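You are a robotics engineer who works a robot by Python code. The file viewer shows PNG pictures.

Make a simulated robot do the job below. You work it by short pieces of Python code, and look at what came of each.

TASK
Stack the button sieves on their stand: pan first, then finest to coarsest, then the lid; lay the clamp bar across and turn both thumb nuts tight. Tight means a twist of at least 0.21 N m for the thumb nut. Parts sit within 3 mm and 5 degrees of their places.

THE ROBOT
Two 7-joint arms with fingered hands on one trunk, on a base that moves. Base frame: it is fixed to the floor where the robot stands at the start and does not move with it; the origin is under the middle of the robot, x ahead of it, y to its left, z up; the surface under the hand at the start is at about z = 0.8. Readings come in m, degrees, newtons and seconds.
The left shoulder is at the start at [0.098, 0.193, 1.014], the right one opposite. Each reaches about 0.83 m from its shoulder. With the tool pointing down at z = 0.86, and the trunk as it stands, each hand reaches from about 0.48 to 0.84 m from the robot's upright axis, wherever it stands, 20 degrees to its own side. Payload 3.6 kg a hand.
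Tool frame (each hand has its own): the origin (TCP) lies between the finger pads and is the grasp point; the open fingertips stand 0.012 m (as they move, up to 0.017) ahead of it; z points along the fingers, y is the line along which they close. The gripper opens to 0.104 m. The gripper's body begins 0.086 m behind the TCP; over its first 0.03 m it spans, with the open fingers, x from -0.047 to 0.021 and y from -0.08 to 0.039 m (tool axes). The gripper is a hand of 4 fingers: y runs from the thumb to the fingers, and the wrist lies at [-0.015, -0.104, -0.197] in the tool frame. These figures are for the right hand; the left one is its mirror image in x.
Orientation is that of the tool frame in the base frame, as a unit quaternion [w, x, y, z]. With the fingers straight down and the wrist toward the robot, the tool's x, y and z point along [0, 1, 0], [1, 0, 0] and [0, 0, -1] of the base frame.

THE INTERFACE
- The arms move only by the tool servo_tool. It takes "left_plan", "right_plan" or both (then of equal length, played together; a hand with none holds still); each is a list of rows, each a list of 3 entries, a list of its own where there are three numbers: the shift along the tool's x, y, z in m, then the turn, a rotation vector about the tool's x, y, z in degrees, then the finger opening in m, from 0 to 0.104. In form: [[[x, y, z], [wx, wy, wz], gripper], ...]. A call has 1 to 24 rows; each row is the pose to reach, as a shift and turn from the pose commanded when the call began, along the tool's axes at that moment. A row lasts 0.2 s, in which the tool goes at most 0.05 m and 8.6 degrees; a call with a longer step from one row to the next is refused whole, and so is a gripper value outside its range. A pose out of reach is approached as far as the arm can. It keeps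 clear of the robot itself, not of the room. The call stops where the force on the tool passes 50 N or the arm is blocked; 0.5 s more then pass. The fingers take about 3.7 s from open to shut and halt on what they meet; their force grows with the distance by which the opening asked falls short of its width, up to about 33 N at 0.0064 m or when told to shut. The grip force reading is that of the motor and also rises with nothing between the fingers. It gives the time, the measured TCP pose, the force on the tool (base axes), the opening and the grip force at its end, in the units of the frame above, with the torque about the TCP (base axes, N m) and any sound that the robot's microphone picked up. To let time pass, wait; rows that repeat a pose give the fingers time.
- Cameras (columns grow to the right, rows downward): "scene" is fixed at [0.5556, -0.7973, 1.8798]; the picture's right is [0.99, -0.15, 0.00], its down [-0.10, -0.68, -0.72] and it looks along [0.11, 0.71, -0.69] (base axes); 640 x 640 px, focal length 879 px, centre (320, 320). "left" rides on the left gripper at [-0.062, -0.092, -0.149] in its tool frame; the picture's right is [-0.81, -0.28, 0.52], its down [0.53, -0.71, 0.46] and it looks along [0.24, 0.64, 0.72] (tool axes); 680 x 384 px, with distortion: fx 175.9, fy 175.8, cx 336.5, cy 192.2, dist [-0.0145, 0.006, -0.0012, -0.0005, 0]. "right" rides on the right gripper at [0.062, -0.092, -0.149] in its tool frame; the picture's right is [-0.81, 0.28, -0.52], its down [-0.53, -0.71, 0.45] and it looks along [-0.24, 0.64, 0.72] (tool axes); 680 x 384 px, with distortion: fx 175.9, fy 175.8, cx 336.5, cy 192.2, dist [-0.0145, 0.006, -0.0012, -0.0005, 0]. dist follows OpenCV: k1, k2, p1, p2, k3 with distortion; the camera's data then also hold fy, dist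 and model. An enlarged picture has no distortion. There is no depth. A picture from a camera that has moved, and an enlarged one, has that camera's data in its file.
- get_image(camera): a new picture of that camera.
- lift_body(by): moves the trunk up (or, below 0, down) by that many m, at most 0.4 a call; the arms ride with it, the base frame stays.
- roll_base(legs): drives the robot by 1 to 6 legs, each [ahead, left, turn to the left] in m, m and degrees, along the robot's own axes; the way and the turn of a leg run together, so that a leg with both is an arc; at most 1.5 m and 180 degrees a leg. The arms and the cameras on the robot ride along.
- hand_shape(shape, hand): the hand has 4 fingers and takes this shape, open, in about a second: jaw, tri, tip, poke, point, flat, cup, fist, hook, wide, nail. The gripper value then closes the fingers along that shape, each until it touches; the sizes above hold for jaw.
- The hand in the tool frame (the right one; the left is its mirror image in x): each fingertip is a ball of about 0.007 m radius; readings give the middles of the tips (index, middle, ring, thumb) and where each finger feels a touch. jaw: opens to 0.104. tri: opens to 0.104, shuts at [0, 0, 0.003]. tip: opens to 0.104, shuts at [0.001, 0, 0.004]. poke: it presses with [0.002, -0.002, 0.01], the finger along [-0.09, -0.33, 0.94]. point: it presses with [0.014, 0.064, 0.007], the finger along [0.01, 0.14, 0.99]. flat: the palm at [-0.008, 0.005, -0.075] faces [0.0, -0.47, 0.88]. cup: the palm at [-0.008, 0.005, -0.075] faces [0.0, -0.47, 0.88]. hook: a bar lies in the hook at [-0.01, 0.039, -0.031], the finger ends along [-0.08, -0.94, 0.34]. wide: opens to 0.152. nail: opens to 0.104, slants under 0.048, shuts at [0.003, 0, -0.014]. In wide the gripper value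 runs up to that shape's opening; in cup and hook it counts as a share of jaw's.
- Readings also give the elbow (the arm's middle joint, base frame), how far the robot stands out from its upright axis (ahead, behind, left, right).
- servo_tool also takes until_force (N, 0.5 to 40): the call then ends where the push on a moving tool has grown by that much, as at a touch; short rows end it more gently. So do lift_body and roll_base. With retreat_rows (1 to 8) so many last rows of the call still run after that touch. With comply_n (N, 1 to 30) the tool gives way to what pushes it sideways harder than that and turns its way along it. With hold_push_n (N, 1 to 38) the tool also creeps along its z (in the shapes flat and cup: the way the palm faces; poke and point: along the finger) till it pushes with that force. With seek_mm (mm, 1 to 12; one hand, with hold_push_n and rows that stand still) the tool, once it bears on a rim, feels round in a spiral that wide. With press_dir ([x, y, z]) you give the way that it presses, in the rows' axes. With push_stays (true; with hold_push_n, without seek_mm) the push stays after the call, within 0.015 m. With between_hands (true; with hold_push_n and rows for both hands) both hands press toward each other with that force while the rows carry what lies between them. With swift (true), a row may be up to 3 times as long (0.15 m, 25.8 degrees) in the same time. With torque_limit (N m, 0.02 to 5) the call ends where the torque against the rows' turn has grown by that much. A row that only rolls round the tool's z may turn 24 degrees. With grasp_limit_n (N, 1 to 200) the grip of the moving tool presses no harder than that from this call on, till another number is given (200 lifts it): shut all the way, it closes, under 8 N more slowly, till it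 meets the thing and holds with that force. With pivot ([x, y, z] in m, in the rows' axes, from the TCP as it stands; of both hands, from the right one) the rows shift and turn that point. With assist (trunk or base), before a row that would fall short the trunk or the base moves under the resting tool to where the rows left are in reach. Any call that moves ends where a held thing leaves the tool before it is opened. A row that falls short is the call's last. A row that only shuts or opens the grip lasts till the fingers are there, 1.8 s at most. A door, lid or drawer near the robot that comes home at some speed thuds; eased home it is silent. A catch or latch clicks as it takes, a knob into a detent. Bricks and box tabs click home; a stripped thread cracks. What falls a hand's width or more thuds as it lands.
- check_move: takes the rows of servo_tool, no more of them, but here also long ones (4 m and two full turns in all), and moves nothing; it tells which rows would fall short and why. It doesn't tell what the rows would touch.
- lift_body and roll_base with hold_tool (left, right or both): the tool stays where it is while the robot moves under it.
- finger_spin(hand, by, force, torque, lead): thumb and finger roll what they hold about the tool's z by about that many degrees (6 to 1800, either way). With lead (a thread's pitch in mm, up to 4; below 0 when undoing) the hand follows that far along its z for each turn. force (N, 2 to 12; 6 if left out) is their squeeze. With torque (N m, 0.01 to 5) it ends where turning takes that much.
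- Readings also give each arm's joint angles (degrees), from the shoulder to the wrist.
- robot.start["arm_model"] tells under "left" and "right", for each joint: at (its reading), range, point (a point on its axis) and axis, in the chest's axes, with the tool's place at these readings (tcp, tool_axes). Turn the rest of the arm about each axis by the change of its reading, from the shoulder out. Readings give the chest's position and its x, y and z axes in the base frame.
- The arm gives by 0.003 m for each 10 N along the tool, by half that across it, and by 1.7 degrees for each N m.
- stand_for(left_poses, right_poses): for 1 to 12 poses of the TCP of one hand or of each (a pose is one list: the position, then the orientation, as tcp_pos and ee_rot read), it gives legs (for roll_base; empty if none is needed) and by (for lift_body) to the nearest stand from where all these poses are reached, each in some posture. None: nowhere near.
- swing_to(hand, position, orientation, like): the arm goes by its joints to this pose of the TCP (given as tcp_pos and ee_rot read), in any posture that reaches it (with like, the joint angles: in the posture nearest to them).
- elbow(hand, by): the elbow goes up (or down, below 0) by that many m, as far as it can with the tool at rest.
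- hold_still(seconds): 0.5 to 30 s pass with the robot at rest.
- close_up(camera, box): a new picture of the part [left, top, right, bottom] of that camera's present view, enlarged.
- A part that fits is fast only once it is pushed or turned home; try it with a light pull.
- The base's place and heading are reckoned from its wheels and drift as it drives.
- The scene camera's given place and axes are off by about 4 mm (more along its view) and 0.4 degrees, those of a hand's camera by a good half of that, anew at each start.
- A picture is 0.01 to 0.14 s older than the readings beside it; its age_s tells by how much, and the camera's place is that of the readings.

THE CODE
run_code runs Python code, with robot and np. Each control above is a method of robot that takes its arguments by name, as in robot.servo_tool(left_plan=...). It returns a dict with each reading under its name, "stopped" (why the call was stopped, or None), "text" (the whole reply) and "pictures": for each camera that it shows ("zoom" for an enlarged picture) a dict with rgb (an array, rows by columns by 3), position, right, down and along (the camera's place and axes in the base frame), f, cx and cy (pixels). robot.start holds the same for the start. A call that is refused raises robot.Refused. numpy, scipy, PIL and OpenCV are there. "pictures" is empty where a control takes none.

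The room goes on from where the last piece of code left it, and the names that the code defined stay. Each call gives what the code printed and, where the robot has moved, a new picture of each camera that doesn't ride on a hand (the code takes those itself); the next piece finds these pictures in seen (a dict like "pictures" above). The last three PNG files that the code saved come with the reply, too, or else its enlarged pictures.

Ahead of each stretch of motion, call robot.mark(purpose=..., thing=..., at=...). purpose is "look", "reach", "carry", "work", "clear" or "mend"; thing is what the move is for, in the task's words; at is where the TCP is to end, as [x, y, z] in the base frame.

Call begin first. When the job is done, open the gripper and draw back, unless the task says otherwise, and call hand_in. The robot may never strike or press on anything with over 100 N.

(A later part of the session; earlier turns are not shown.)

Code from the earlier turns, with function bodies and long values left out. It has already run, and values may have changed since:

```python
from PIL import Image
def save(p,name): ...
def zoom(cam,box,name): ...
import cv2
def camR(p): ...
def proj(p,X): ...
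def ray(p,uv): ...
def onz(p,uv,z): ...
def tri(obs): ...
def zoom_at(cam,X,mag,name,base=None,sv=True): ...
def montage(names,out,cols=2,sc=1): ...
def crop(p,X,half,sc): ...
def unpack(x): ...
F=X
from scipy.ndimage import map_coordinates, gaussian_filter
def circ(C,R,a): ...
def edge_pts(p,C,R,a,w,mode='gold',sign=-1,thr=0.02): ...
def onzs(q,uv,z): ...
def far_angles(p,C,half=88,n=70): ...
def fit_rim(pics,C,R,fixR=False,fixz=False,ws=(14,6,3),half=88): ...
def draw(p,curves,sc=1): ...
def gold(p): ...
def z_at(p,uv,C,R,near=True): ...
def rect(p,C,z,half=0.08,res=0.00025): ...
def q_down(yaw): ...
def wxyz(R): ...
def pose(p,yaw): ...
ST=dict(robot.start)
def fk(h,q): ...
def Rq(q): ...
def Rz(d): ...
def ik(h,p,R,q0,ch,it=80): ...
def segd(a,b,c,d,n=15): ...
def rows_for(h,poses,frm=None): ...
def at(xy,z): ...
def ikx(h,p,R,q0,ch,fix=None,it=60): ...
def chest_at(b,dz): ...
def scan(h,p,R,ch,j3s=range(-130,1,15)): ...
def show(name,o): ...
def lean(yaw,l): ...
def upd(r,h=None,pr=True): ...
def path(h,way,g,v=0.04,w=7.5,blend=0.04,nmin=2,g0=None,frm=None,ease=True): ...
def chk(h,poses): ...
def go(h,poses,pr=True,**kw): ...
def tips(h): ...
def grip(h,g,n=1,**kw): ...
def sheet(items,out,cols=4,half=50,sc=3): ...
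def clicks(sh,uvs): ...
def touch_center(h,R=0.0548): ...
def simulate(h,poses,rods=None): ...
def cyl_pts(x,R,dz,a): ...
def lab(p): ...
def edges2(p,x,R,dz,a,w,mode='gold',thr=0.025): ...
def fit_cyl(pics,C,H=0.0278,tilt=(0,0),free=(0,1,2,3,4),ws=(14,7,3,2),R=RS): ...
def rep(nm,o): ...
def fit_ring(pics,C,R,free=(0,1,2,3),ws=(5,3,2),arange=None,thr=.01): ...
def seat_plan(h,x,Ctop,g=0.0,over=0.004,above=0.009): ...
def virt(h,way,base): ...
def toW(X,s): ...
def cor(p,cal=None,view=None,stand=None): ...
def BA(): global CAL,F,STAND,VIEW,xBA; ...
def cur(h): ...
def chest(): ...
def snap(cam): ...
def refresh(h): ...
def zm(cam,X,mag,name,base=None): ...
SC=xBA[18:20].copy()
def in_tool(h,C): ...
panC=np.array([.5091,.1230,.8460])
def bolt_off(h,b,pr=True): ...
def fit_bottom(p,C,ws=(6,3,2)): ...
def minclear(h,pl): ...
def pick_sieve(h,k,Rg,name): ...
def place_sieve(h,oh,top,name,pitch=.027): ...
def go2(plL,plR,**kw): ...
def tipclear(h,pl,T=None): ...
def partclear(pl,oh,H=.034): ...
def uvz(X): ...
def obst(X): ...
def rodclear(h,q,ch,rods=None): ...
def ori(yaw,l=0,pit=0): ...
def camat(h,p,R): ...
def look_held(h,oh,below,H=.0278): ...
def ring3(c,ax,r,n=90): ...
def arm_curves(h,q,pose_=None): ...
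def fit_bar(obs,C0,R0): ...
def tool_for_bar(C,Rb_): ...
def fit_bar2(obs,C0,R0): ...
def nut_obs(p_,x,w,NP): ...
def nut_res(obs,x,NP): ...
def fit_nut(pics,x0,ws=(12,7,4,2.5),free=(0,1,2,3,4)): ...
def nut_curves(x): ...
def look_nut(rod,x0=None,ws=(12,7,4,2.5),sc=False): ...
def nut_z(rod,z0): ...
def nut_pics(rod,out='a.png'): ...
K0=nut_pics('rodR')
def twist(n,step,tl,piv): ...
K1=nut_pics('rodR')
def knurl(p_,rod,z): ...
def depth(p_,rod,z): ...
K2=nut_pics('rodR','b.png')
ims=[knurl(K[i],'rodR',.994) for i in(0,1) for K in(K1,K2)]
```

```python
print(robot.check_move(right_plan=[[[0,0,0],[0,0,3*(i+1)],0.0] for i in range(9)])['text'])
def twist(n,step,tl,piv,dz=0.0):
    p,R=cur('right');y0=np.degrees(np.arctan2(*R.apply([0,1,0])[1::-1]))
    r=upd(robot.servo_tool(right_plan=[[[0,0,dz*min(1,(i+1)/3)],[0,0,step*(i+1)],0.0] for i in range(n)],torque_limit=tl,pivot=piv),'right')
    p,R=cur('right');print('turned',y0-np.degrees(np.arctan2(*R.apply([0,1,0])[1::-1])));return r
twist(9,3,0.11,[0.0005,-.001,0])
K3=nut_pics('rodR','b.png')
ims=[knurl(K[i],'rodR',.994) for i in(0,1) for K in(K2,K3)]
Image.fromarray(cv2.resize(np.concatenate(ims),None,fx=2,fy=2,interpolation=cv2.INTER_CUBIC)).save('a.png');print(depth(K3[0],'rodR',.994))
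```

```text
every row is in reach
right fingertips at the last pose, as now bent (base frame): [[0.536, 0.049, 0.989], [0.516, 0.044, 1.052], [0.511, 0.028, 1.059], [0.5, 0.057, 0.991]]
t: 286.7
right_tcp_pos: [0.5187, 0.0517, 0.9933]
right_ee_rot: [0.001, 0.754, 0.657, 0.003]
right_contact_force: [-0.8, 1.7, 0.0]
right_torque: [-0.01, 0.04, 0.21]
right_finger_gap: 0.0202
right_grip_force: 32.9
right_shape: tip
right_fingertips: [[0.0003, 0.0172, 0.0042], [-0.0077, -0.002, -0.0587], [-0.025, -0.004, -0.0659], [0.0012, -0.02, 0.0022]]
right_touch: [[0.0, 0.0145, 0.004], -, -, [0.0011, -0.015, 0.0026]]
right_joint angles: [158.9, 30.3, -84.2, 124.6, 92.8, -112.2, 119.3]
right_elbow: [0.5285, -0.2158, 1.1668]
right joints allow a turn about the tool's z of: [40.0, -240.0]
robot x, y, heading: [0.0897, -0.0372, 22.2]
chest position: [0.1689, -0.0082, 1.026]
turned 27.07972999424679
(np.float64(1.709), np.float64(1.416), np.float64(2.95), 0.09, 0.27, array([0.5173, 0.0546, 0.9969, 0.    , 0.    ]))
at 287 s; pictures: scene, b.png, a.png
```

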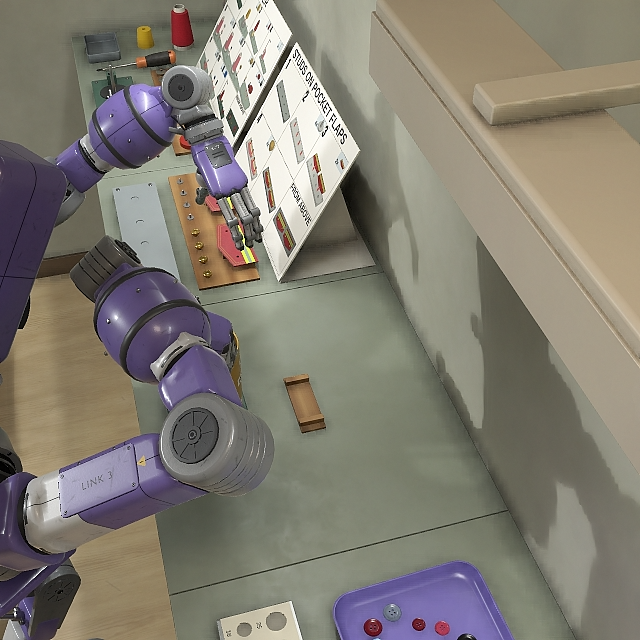

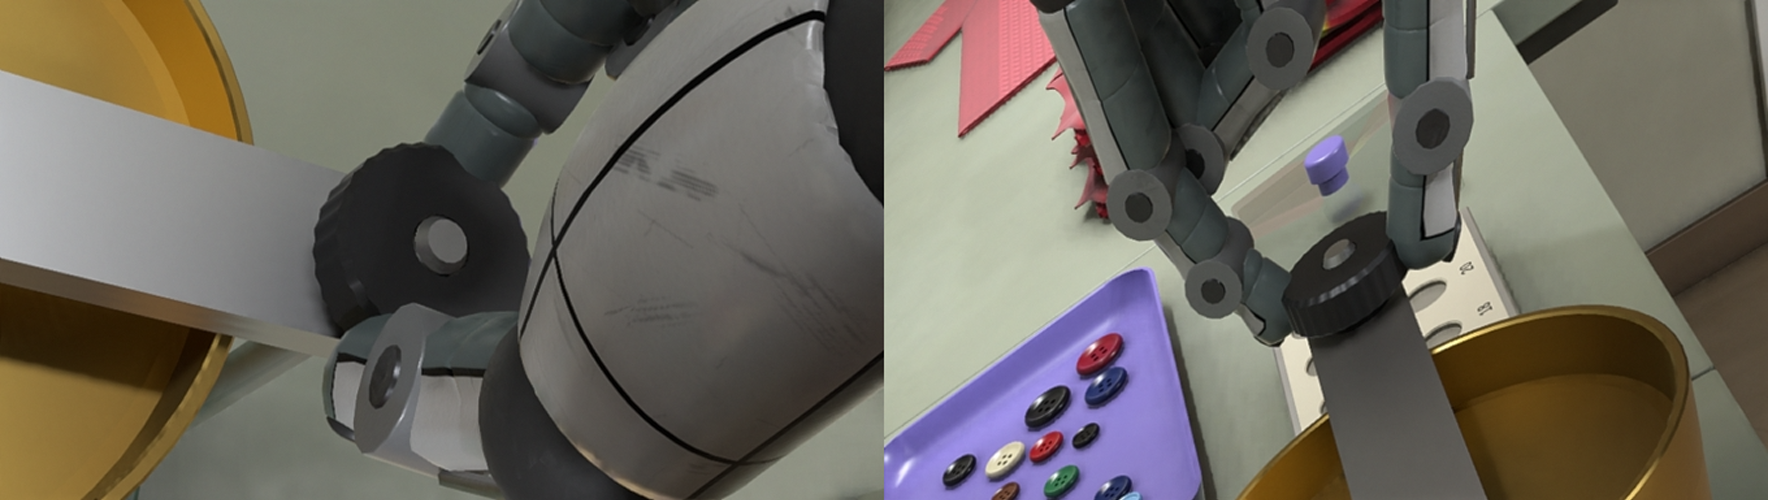

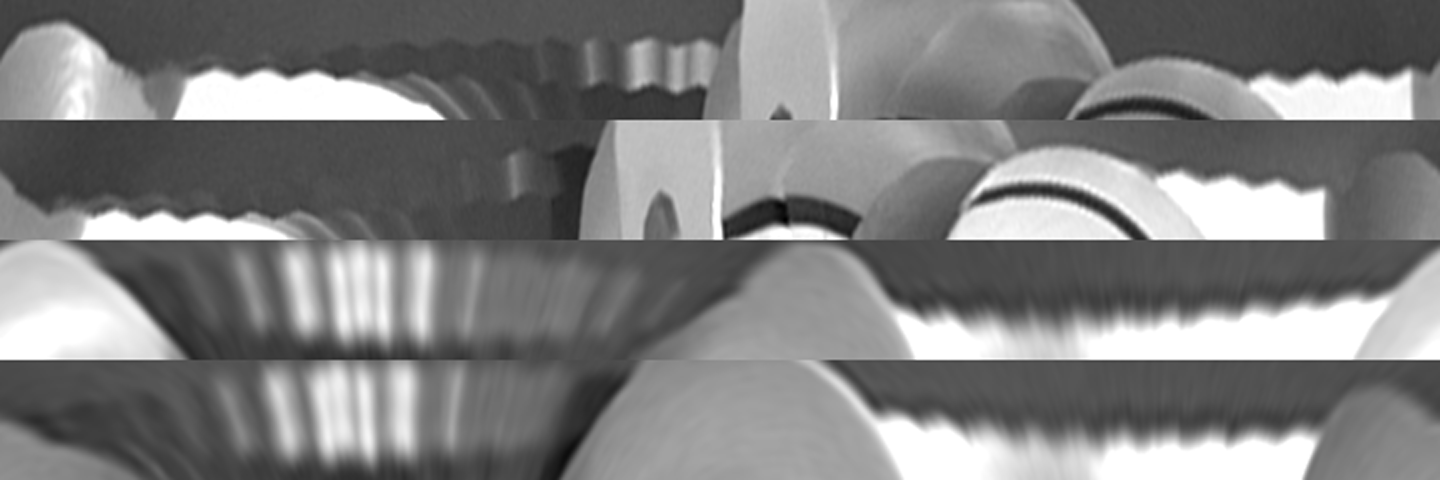

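```python
NG=np.array([.0011,-.0007,-.0004])
def regrip(rod,z,yaw,way=None):
    refresh('right');p,R=cur('right');Rt=q_down(yaw);tg=at(F[rod],z)-Rt.apply(NG)
    pl=path('right',(way or [])+[(tg,Rt)],.042,w=8,v=.03,blend=.025)
    if not chk('right',pl): return False
    go('right',pl,pr=False);print(ST['stopped'],ST['right_contact_force'],ST['right_torque'])
    b=refresh('right');p_=zm('right',F[rod],6,'a1',b)
    o=fit_nut([p_],np.r_[F[rod][:2],z,0,0],free=(0,1));o=fit_nut([p_],o[0],free=(0,1,2),ws=(4,2.5));rep('nut',o);e=in_tool('right',o[0][:3])-NG;print('offset',e)
    if np.abs(e).max()>.0035: montage([draw(p_,nut_curves(o[0])[:2])],'a.png',cols=1);return False
    e=(e*[.8,.8,.5]).tolist()
    upd(robot.servo_tool(right_plan=[[e,[0,0,0],.036],[e,[0,0,0],0.0]],grasp_limit_n=200),'right');return True
upd(robot.servo_tool(right_plan=[[[0,0,0],[0,0,0],.042]]),pr=False);print(ST['right_torque'])
if regrip('rodR',.9938,70):
    K4=nut_pics('rodR','b.png')
    T=[t for t in ST['right_touch'] if t is not None and len(t)==3];c=np.mean(T,0);print(c)
    if len(T)==2 and abs(c[0])<.003:
        twist(18,4,0.33,[float(c[0]),float(c[1]),0])
        K5=nut_pics('rodR','b.png')
        ims=[knurl(K[i],'rodR',.9936) for i in(0,1) for K in(K4,K5)]
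        Image.fromarray(cv2.resize(np.concatenate(ims),None,fx=2,fy=2,interpolation=cv2.INTER_CUBIC)).save('a.png');print(depth(K4[0],'rodR',.9936),depth(K5[0],'rodR',.9936))
```

```text
[0.01, 0.01, -0.03]
12 rows: every row is in reach
right fingertips at the last pose, as now bent (base frame): [[0.528, 0.079, 0.989], [0.526, 0.046, 1.041], [0.54, 0.038, 1.05], [0.509, 0.025, 0.991]]
None [1.0, 0.1, -0.3] [0.04, -0.01, 0.02]
nut [0.5184 0.0526 0.9947] tilt [0. 0.] (0.55, [50, 67, 58], 130)
offset [0.0008 0.0005 0.0007]
t: 292.3
right_tcp_pos: [0.5193, 0.0538, 0.9932]
right_ee_rot: [0.002, 0.173, 0.985, 0.0]
right_contact_force: [-0.5, -0.9, 0.2]
right_torque: [0.01, 0.0, 0.08]
right_finger_gap: 0.0244
right_grip_force: 33.0
right_shape: tip
right_fingertips: [[0.0013, 0.0185, 0.003], [-0.0085, -0.0047, -0.0534], [-0.0247, -0.0065, -0.0607], [-0.001, -0.0199, 0.0017]]
right_touch: [[0.0006, 0.0147, 0.0031], -, -, [0.0, -0.0144, 0.0021]]
right_joint angles: [142.0, 51.4, -68.9, 125.6, 98.3, -78.5, 31.3]
right_elbow: [0.5312, -0.3156, 1.0825]
right joints allow a turn about the tool's z of: [120.0, -160.0]
robot x, y, heading: [0.0897, -0.0372, 22.2]
chest position: [0.1667, -0.0097, 1.0258]
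[0.0003 0.0001 0.0026]
t: 295.7
right_tcp_pos: [0.5197, 0.054, 0.993]
right_ee_rot: [-0.001, 0.481, 0.877, 0.001]
right_contact_force: [0.5, -0.6, 0.3]
right_torque: [0.0, 0.0, 0.38]
right_finger_gap: 0.0235
right_grip_force: 33.4
right_shape: tip
right_fingertips: [[0.0016, 0.0174, 0.0025], [-0.0086, -0.0034, -0.0581], [-0.0251, -0.0043, -0.0657], [-0.0061, -0.0193, 0.0021]]
right_touch: [[0.0008, 0.0137, 0.004], -, -, [-0.0042, -0.014, 0.002]]
right_joint angles: [151.4, 43.9, -75.3, 130.7, 87.5, -93.9, 77.1]
right_elbow: [0.5334, -0.2802, 1.1185]
right joints allow a turn about the tool's z of: [80.0, -200.0]
robot x, y, heading: [0.0897, -0.0372, 22.2]
chest position: [0.1679, -0.0089, 1.0246]
stopped in row 11 (right hand): the torque grew by the amount asked; the commanded pose is now the measured one
turned 37.570172224716174
(np.float64(1.674), np.float64(1.782), np.float64(3.01), 0.02, 0.11, array([0.5201, 0.0525, 0.9927, 0.    , 0.    ])) (np.float64(1.653), np.float64(1.708), np.float64(3.01), 0.03, 0.05, array([0.5193, 0.0528, 0.993 , 0.    , 0.    ]))
at 296 s; pictures: scene, b.png, a.png
```

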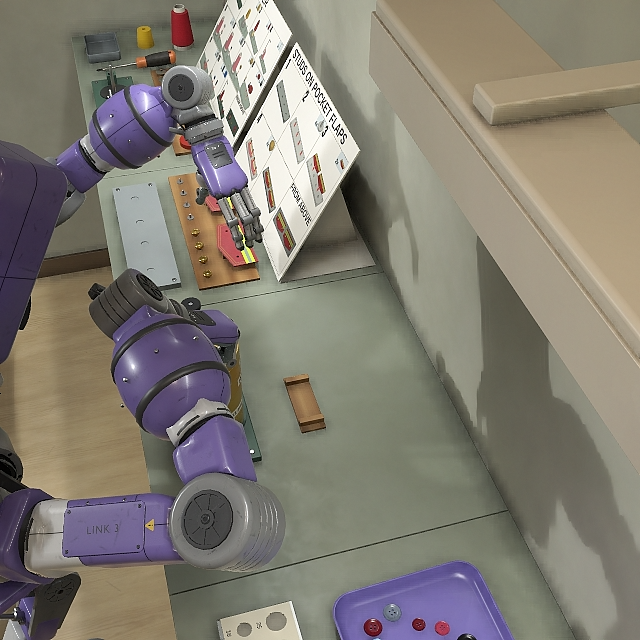

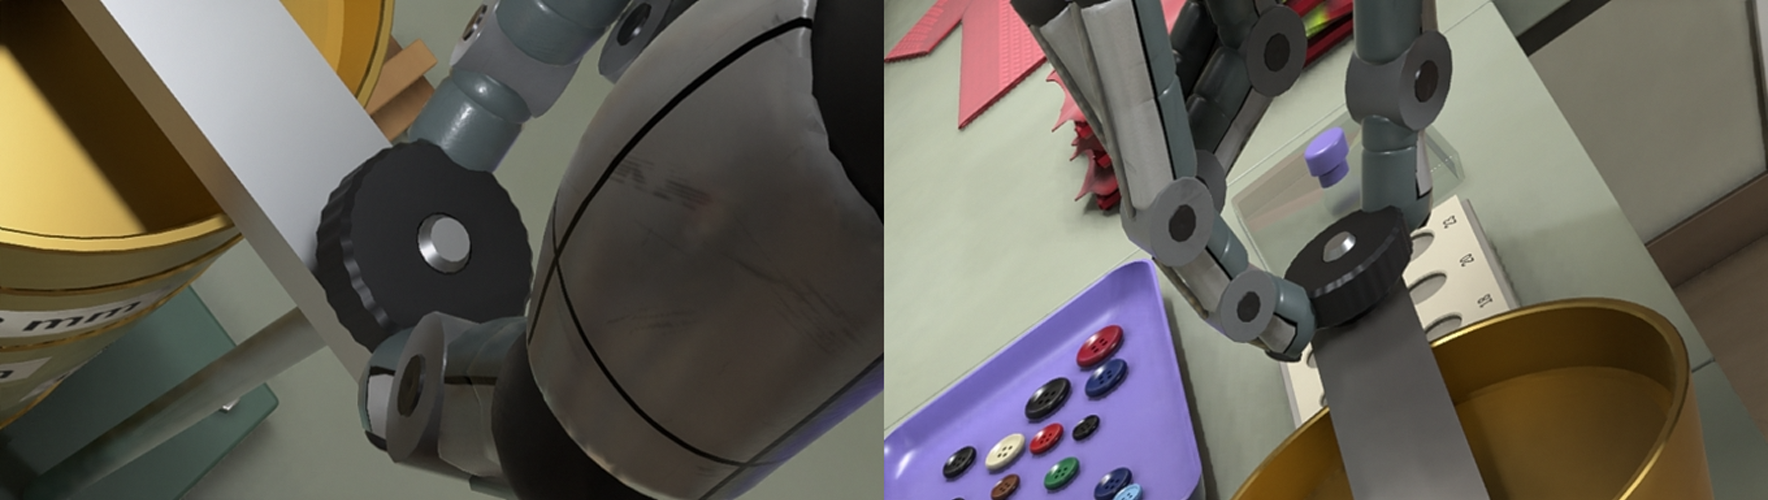

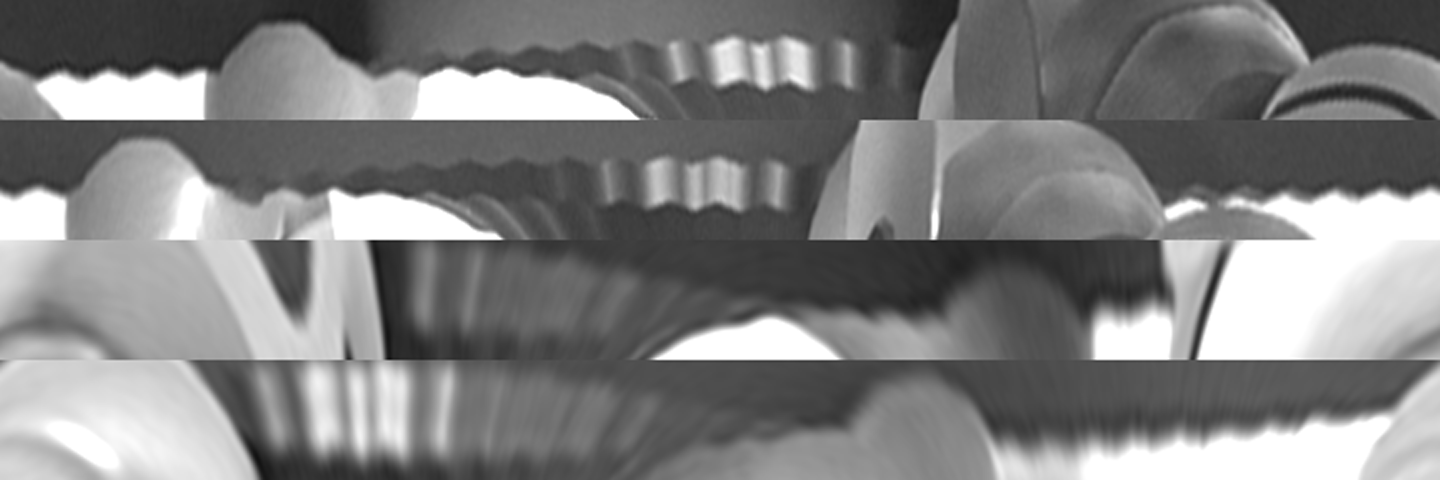

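```python
robot.mark(purpose='clear',thing='thumb nut',at=at(F['rodR'],1.025).tolist())
upd(robot.servo_tool(right_plan=[[[0,0,0],[0,0,0],.042]]),pr=False);print(ST['right_torque'],ST['text'][-200:])
refresh('right');p,R=cur('right');Rt=q_down(62);tg=at(F['rodL'],.9958)-Rt.apply(NG)
pl=path('right',[(at(p,1.027),R),(at(tg,1.027),Rt),(tg,Rt)],.042,v=.025,blend=.02)
if chk('right',pl):
    robot.mark(purpose='reach',thing='thumb nut',at=tg.tolist())
    go('right',pl)
    b=refresh('right');p_=zm('right',F['rodL'],6,'a1',b)
    o=fit_nut([p_],np.r_[F['rodL'][:2],.996,0,0],free=(0,1));o=fit_nut([p_],o[0],free=(0,1,2),ws=(4,2.5));rep('nut',o);e=in_tool('right',o[0][:3])-NG;print('offset',e,depth(p_,'rodL',.996))
    if np.abs(e).max()<.003:
        robot.mark(purpose='work',thing='thumb nut',at=at(F['rodL'],.994).tolist())
        upd(robot.servo_tool(right_plan=[[(e*[.8,.8,.5]).tolist(),[0,0,0],.035]]),pr=False)
        upd(robot.finger_spin(hand='right',by=420,force=11,lead=1.5),'right')
    K0=nut_pics('rodL');print(depth(K0[0],'rodL',.9945))
```

```text
[0.0, -0.02, -0.02] ing: [0.0897, -0.0372, 22.2]
stands out: [0.647, 0.293, 0.448, 0.456]
chest position: [0.1679, -0.0088, 1.0246]
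chest axes: [[0.7377, 0.2982, -0.6057], [-0.3748, 0.9271, 0.0], [0.5616, 0.227, 0.7957]]
11 rows: every row is in reach
right fingertips at the last pose, as now bent (base frame): [[0.512, 0.222, 0.991], [0.504, 0.189, 1.044], [0.517, 0.179, 1.052], [0.485, 0.171, 0.993]]
t: 299.9
right_tcp_pos: [0.4971, 0.1971, 0.9965]
right_ee_rot: [-0.001, 0.239, 0.971, 0.001]
right_contact_force: [0.6, 1.3, 0.0]
right_torque: [-0.03, 0.0, 0.0]
right_finger_gap: 0.0422
right_grip_force: 0.0
right_shape: tip
right_fingertips: [[-0.0001, 0.0278, 0.0041], [-0.009, -0.0041, -0.0472], [-0.025, -0.0071, -0.0566], [0.0005, -0.029, 0.0027]]
right_joint angles: [145.9, 23.4, -75.5, 110.4, 85.7, -79.9, 50.8]
right_elbow: [0.5513, -0.1667, 1.1147]
right joints allow a turn about the tool's z of: [120.0, -130.0]
robot x, y, heading: [0.0897, -0.0372, 22.2]
chest position: [0.1679, -0.0088, 1.0246]
nut [0.5007 0.1948 0.9967] tilt [0. 0.] (0.53, [42, 55, 58], 116)
offset [-0.0018  0.0006  0.0009] (np.float64(-0.496), np.float64(0.006), np.float64(3.02), 0.0, 0.2, array([0.5007, 0.1948, 0.9968, 0.    , 0.    ]))
t: 325.1
right_tcp_pos: [0.5002, 0.1957, 0.9937]
right_ee_rot: [-0.001, 0.239, 0.971, 0.001]
right_contact_force: [0.8, 0.0, 0.0]
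right_mean force: [-0.14, -0.54, -0.12]
right_torque: [-0.02, 0.0, 0.0]
right_finger_gap: 0.0361
right_grip_force: 0.1
right_shape: tip
right_fingertips: [[0.0012, 0.0238, 0.0037], [-0.0087, -0.004, -0.0508], [-0.0248, -0.0064, -0.06], [-0.0005, -0.0258, 0.0033]]
right_joint angles: [145.5, 23.7, -75.6, 110.4, 85.4, -79.7, 50.6]
right_elbow: [0.5516, -0.1682, 1.1131]
robot x, y, heading: [0.0897, -0.0372, 22.2]
chest position: [0.1678, -0.0089, 1.0246]
fingers rolled: 393.0
strokes: 11
stopped: it turns too hard, or the strokes slip, at about 0.33 N m
(np.float64(0.973), np.float64(1.455), np.float64(3.0), 0.01, 0.2, array([0.4998, 0.1958, 0.9946, 0.    , 0.    ]))
at 325 s; pictures: scene, a.png
```

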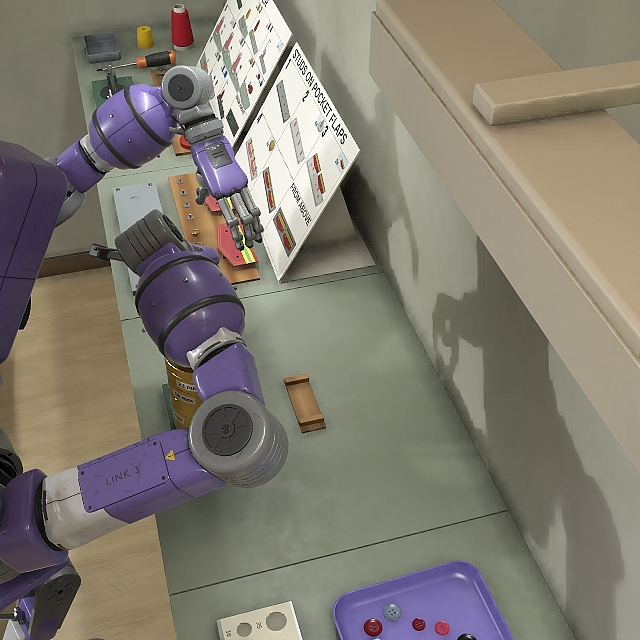

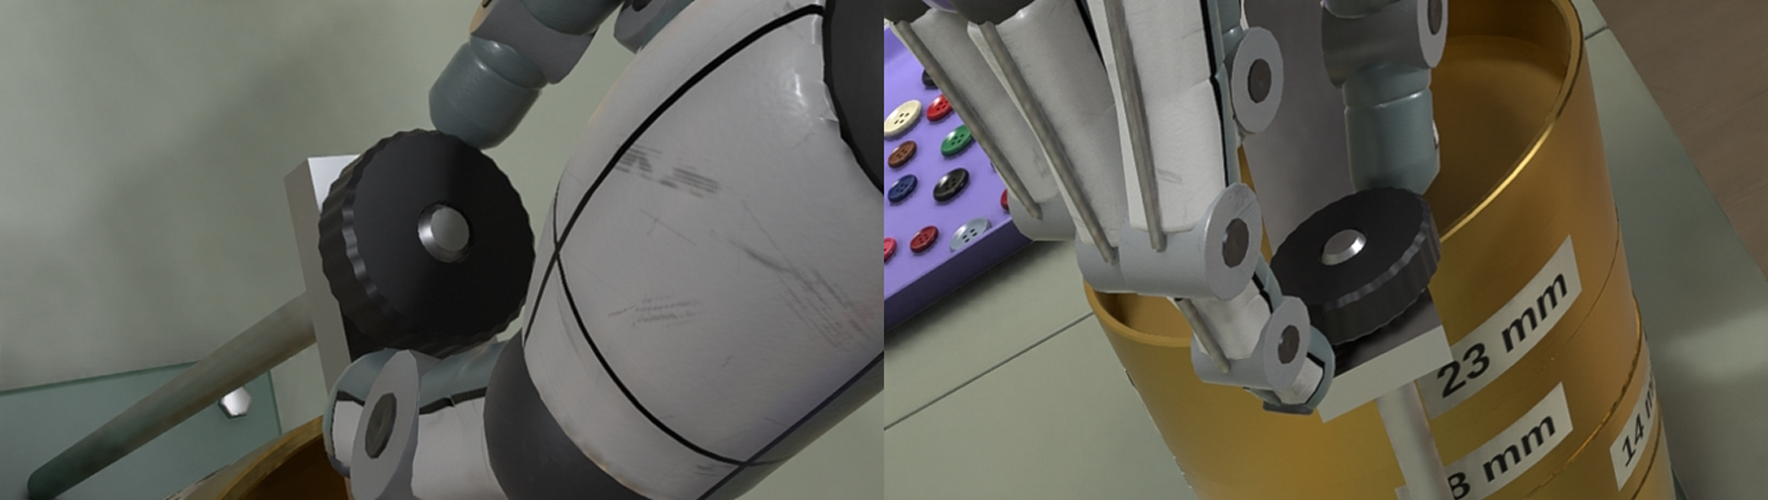

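```python
e=in_tool('right',depth(K0[0],'rodL',.9945)[-1][:3])-NG;print(e)
e=(np.clip(e,-.0015,.0015)*[.8,.8,.5]).tolist()
print(robot.check_move(right_plan=[[[0,0,0],[0,0,4*(i+1)],0.0] for i in range(19)])['text'])
upd(robot.servo_tool(right_plan=[[e,[0,0,0],.034],[e,[0,0,0],0.0]],grasp_limit_n=200),'right')
T=[t for t in ST['right_touch'] if t is not None and len(t)==3];c=np.mean(T,0);print(c)
if len(T)==2 and abs(c[0])<.003:
    twist(18,4,0.33-max(0,ST['right_torque'][2])*.5,[float(c[0]),float(c[1]),0])
K5=nut_pics('rodL','b.png');print(depth(K5[0],'rodL',.9942))
```

```text
[ 0.0007  0.0002 -0.0002]
every row is in reach
right fingertips at the last pose, as now bent (base frame): [[0.523, 0.191, 0.99], [0.494, 0.188, 1.045], [0.488, 0.173, 1.054], [0.475, 0.201, 0.991]]
t: 326.6
right_tcp_pos: [0.5002, 0.1959, 0.9936]
right_ee_rot: [-0.001, 0.239, 0.971, 0.0]
right_contact_force: [-0.3, -2.4, -0.4]
right_torque: [0.01, 0.04, -0.07]
right_finger_gap: 0.0202
right_grip_force: 33.0
right_shape: tip
right_fingertips: [[-0.0008, 0.0181, 0.0039], [-0.0076, -0.0039, -0.0532], [-0.0254, -0.0065, -0.0603], [0.0012, -0.0189, 0.0028]]
right_touch: [[0.0004, 0.0149, 0.0043], -, -, [0.0002, -0.0153, 0.0027]]
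right_joint angles: [145.5, 23.6, -75.7, 110.4, 85.3, -79.7, 50.7]
right_elbow: [0.5513, -0.1677, 1.1125]
right joints allow a turn about the tool's z of: [120.0, -130.0]
robot x, y, heading: [0.0897, -0.0372, 22.2]
chest position: [0.1678, -0.0091, 1.0246]
[ 0.0003 -0.0002  0.0035]
t: 329.0
right_tcp_pos: [0.4984, 0.1976, 0.9936]
right_ee_rot: [-0.001, 0.49, 0.872, 0.003]
right_contact_force: [-0.2, 1.2, -0.4]
right_torque: [0.09, 0.0, 0.38]
right_finger_gap: 0.0195
right_grip_force: 33.1
right_shape: tip
right_fingertips: [[0.0034, 0.018, 0.0041], [-0.0077, -0.0019, -0.0579], [-0.0244, -0.005, -0.0665], [-0.008, -0.0174, 0.0024]]
right_touch: [[0.0025, 0.0138, 0.0042], -, -, [-0.0067, -0.0142, 0.0018]]
right_joint angles: [151.6, 15.8, -80.1, 110.0, 80.5, -94.2, 84.9]
right_elbow: [0.5359, -0.1307, 1.1417]
right joints allow a turn about the tool's z of: [90.0, -160.0]
robot x, y, heading: [0.0898, -0.0373, 22.2]
chest position: [0.1679, -0.0087, 1.0246]
stopped in row 9 (right hand): the torque grew by the amount asked; the commanded pose is now the measured one
turned 31.010588105114948
(np.float64(0.999), np.float64(1.474), np.float64(3.02), 0.02, 0.17, array([0.5007, 0.196 , 0.9938, 0.    , 0.    ]))
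at 329 s; pictures: scene, b.png
```

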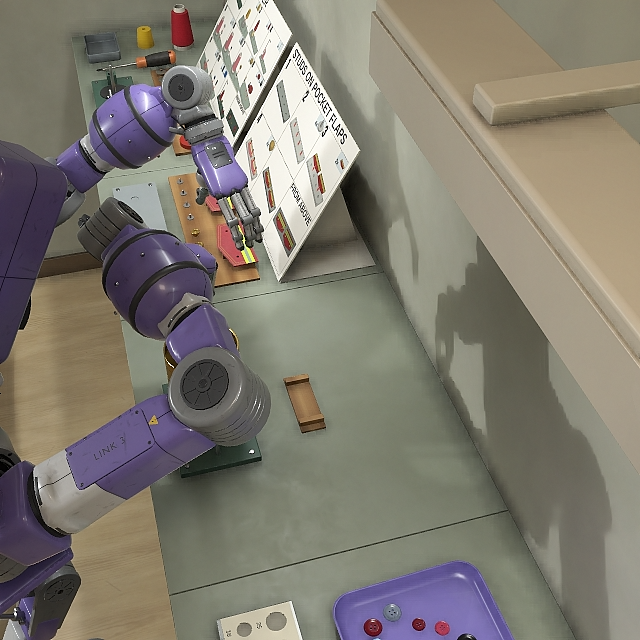

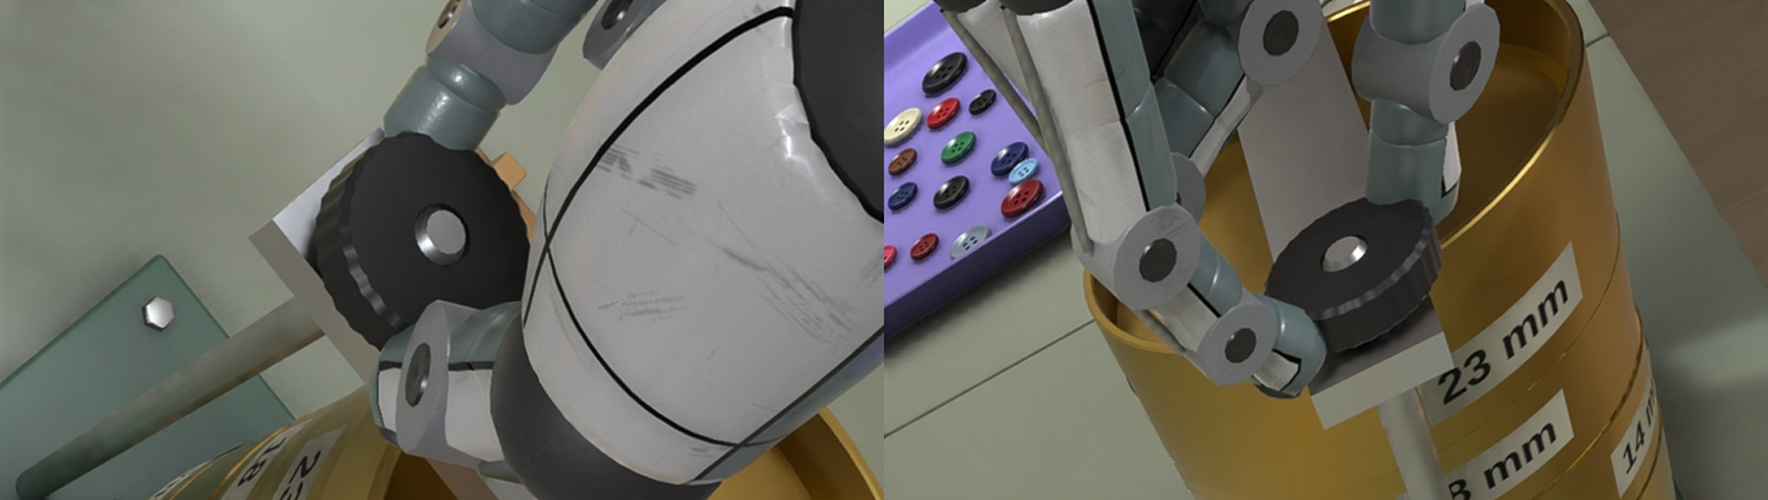

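```python
end=np.array([.64,-.08,1.05])
robot.mark(purpose='clear',thing='thumb nut',at=end.tolist())
upd(robot.servo_tool(right_plan=[[[0,0,0],[0,0,0],.044]]),pr=False)
refresh('right');p,R=cur('right')
pl=path('right',[(at(p,1.05),R),(end,q_down(55))],.1,v=.035,blend=.035);pl=[(a_,b_,.044 if i<1 else .1) for i,(a_,b_,_) in enumerate(pl)]
if chk('right',pl): go('right',pl)
b=refresh('right');bl=snap('left')
s=zm('scene',at(SC,.915),3.8,'a3');r_=zm('right',at(SC,.91),2.6,'a1',b);l=zm('left',at(SC,.92),3,'a2',bl)
print(SC,bolt_off('right',b,False),bolt_off('left',bl,False))
rep('lid scene',fit_cyl([s],at(SC,.9733),H=0,free=(0,1),ws=(6,3,2)));rep('lid all',fit_cyl([s,r_,l],at(SC,.9733),H=0,ws=(6,3,2)))
print('pan',fit_bottom(s,panC))
print('protrusion R',depth(zm('right',F['rodR'],6,'tmp',b),'rodR',.994))
save(s,'a.png');montage([r_['rgb'],l['rgb']],'b.png',cols=1,sc=1.7)
```

```text
13 rows: every row is in reach
right fingertips at the last pose, as now bent (base frame): [[0.655, -0.054, 1.046], [0.645, -0.087, 1.098], [0.656, -0.098, 1.106], [0.623, -0.104, 1.047]]
t: 333.5
right_tcp_pos: [0.6404, -0.0787, 1.0492]
right_ee_rot: [-0.001, 0.3, 0.954, 0.003]
right_contact_force: [-0.3, -0.5, -0.1]
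right_torque: [0.03, 0.03, -0.02]
right_finger_gap: 0.0919
right_grip_force: 0.0
right_shape: tip
right_fingertips: [[-0.0002, 0.0562, 0.0036], [-0.0091, -0.0049, -0.0479], [-0.0246, -0.0071, -0.0557], [0.0007, -0.0578, 0.0023]]
right_joint angles: [143.7, 65.0, -64.6, 105.3, 101.4, -89.8, 12.6]
right_elbow: [0.4916, -0.3796, 1.0692]
right joints allow a turn about the tool's z of: [80.0, -90.0]
robot x, y, heading: [0.0897, -0.0372, 22.2]
chest position: [0.168, -0.0088, 1.0242]
[0.5099 0.1235] [-0.0001 -0.0005] [0.0001 0.0011]
lid scene [0.511  0.1245 0.9733] tilt [0. 0.] (0.24, [82], 79)
lid all [0.511  0.1241 0.9731] tilt [0.94 0.22] (0.22, [82, 94, 93], 265)
pan (array([0.5092, 0.1234, 0.846 ]), 29)
protrusion R (np.float64(1.609), np.float64(1.597), np.float64(3.01), 0.01, 0.11, array([0.5193, 0.0519, 0.9946, 0.    , 0.    ]))
at 336 s; pictures: scene, a.png, b.png
```

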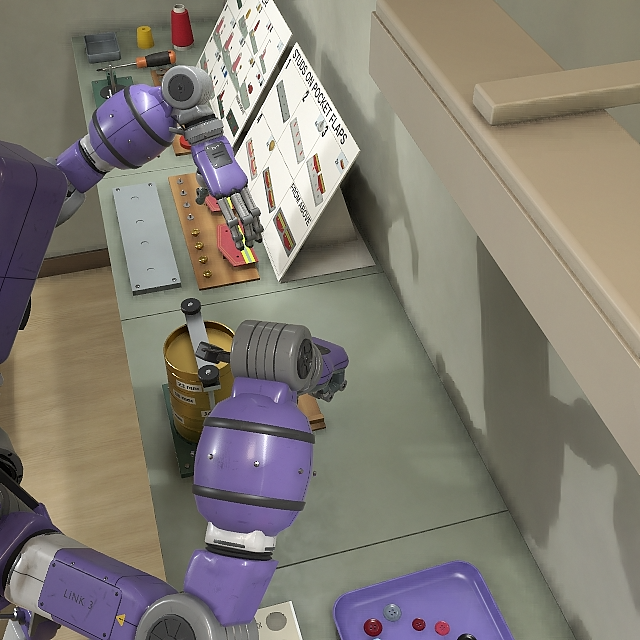

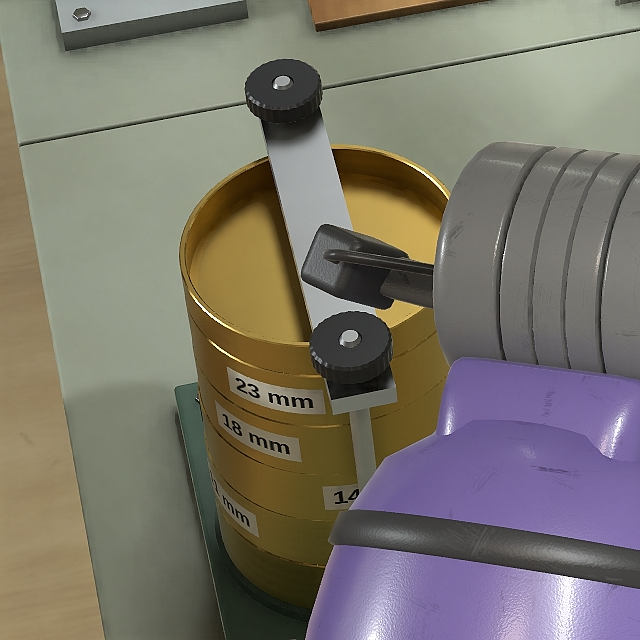

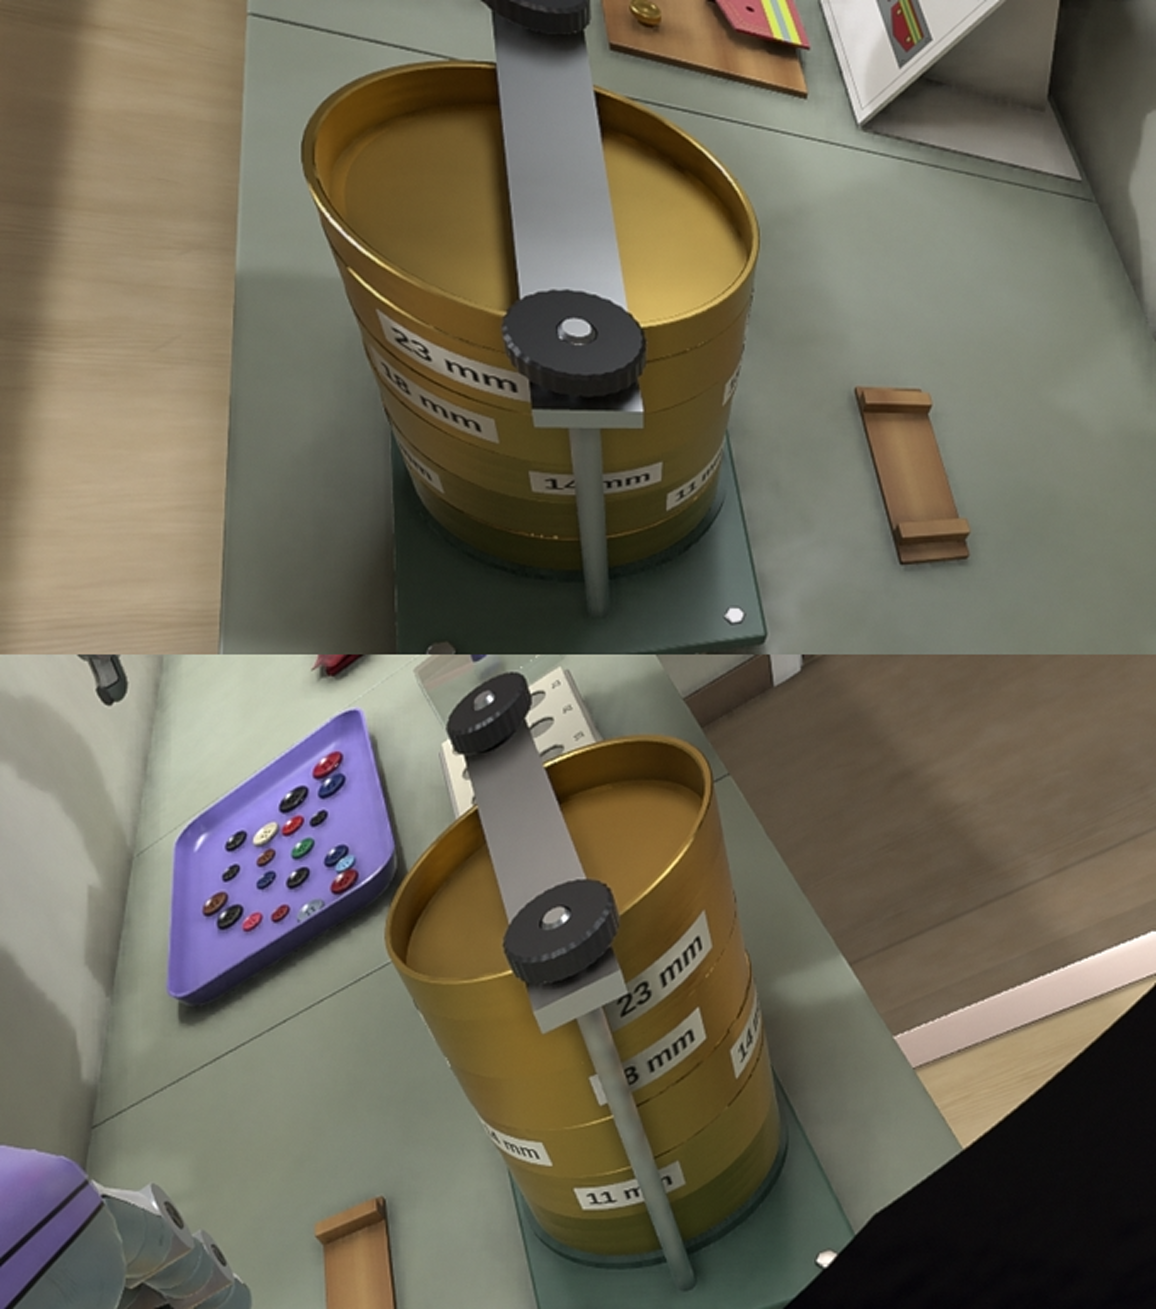

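Request:
hand_in()

```text
Handed in.
```

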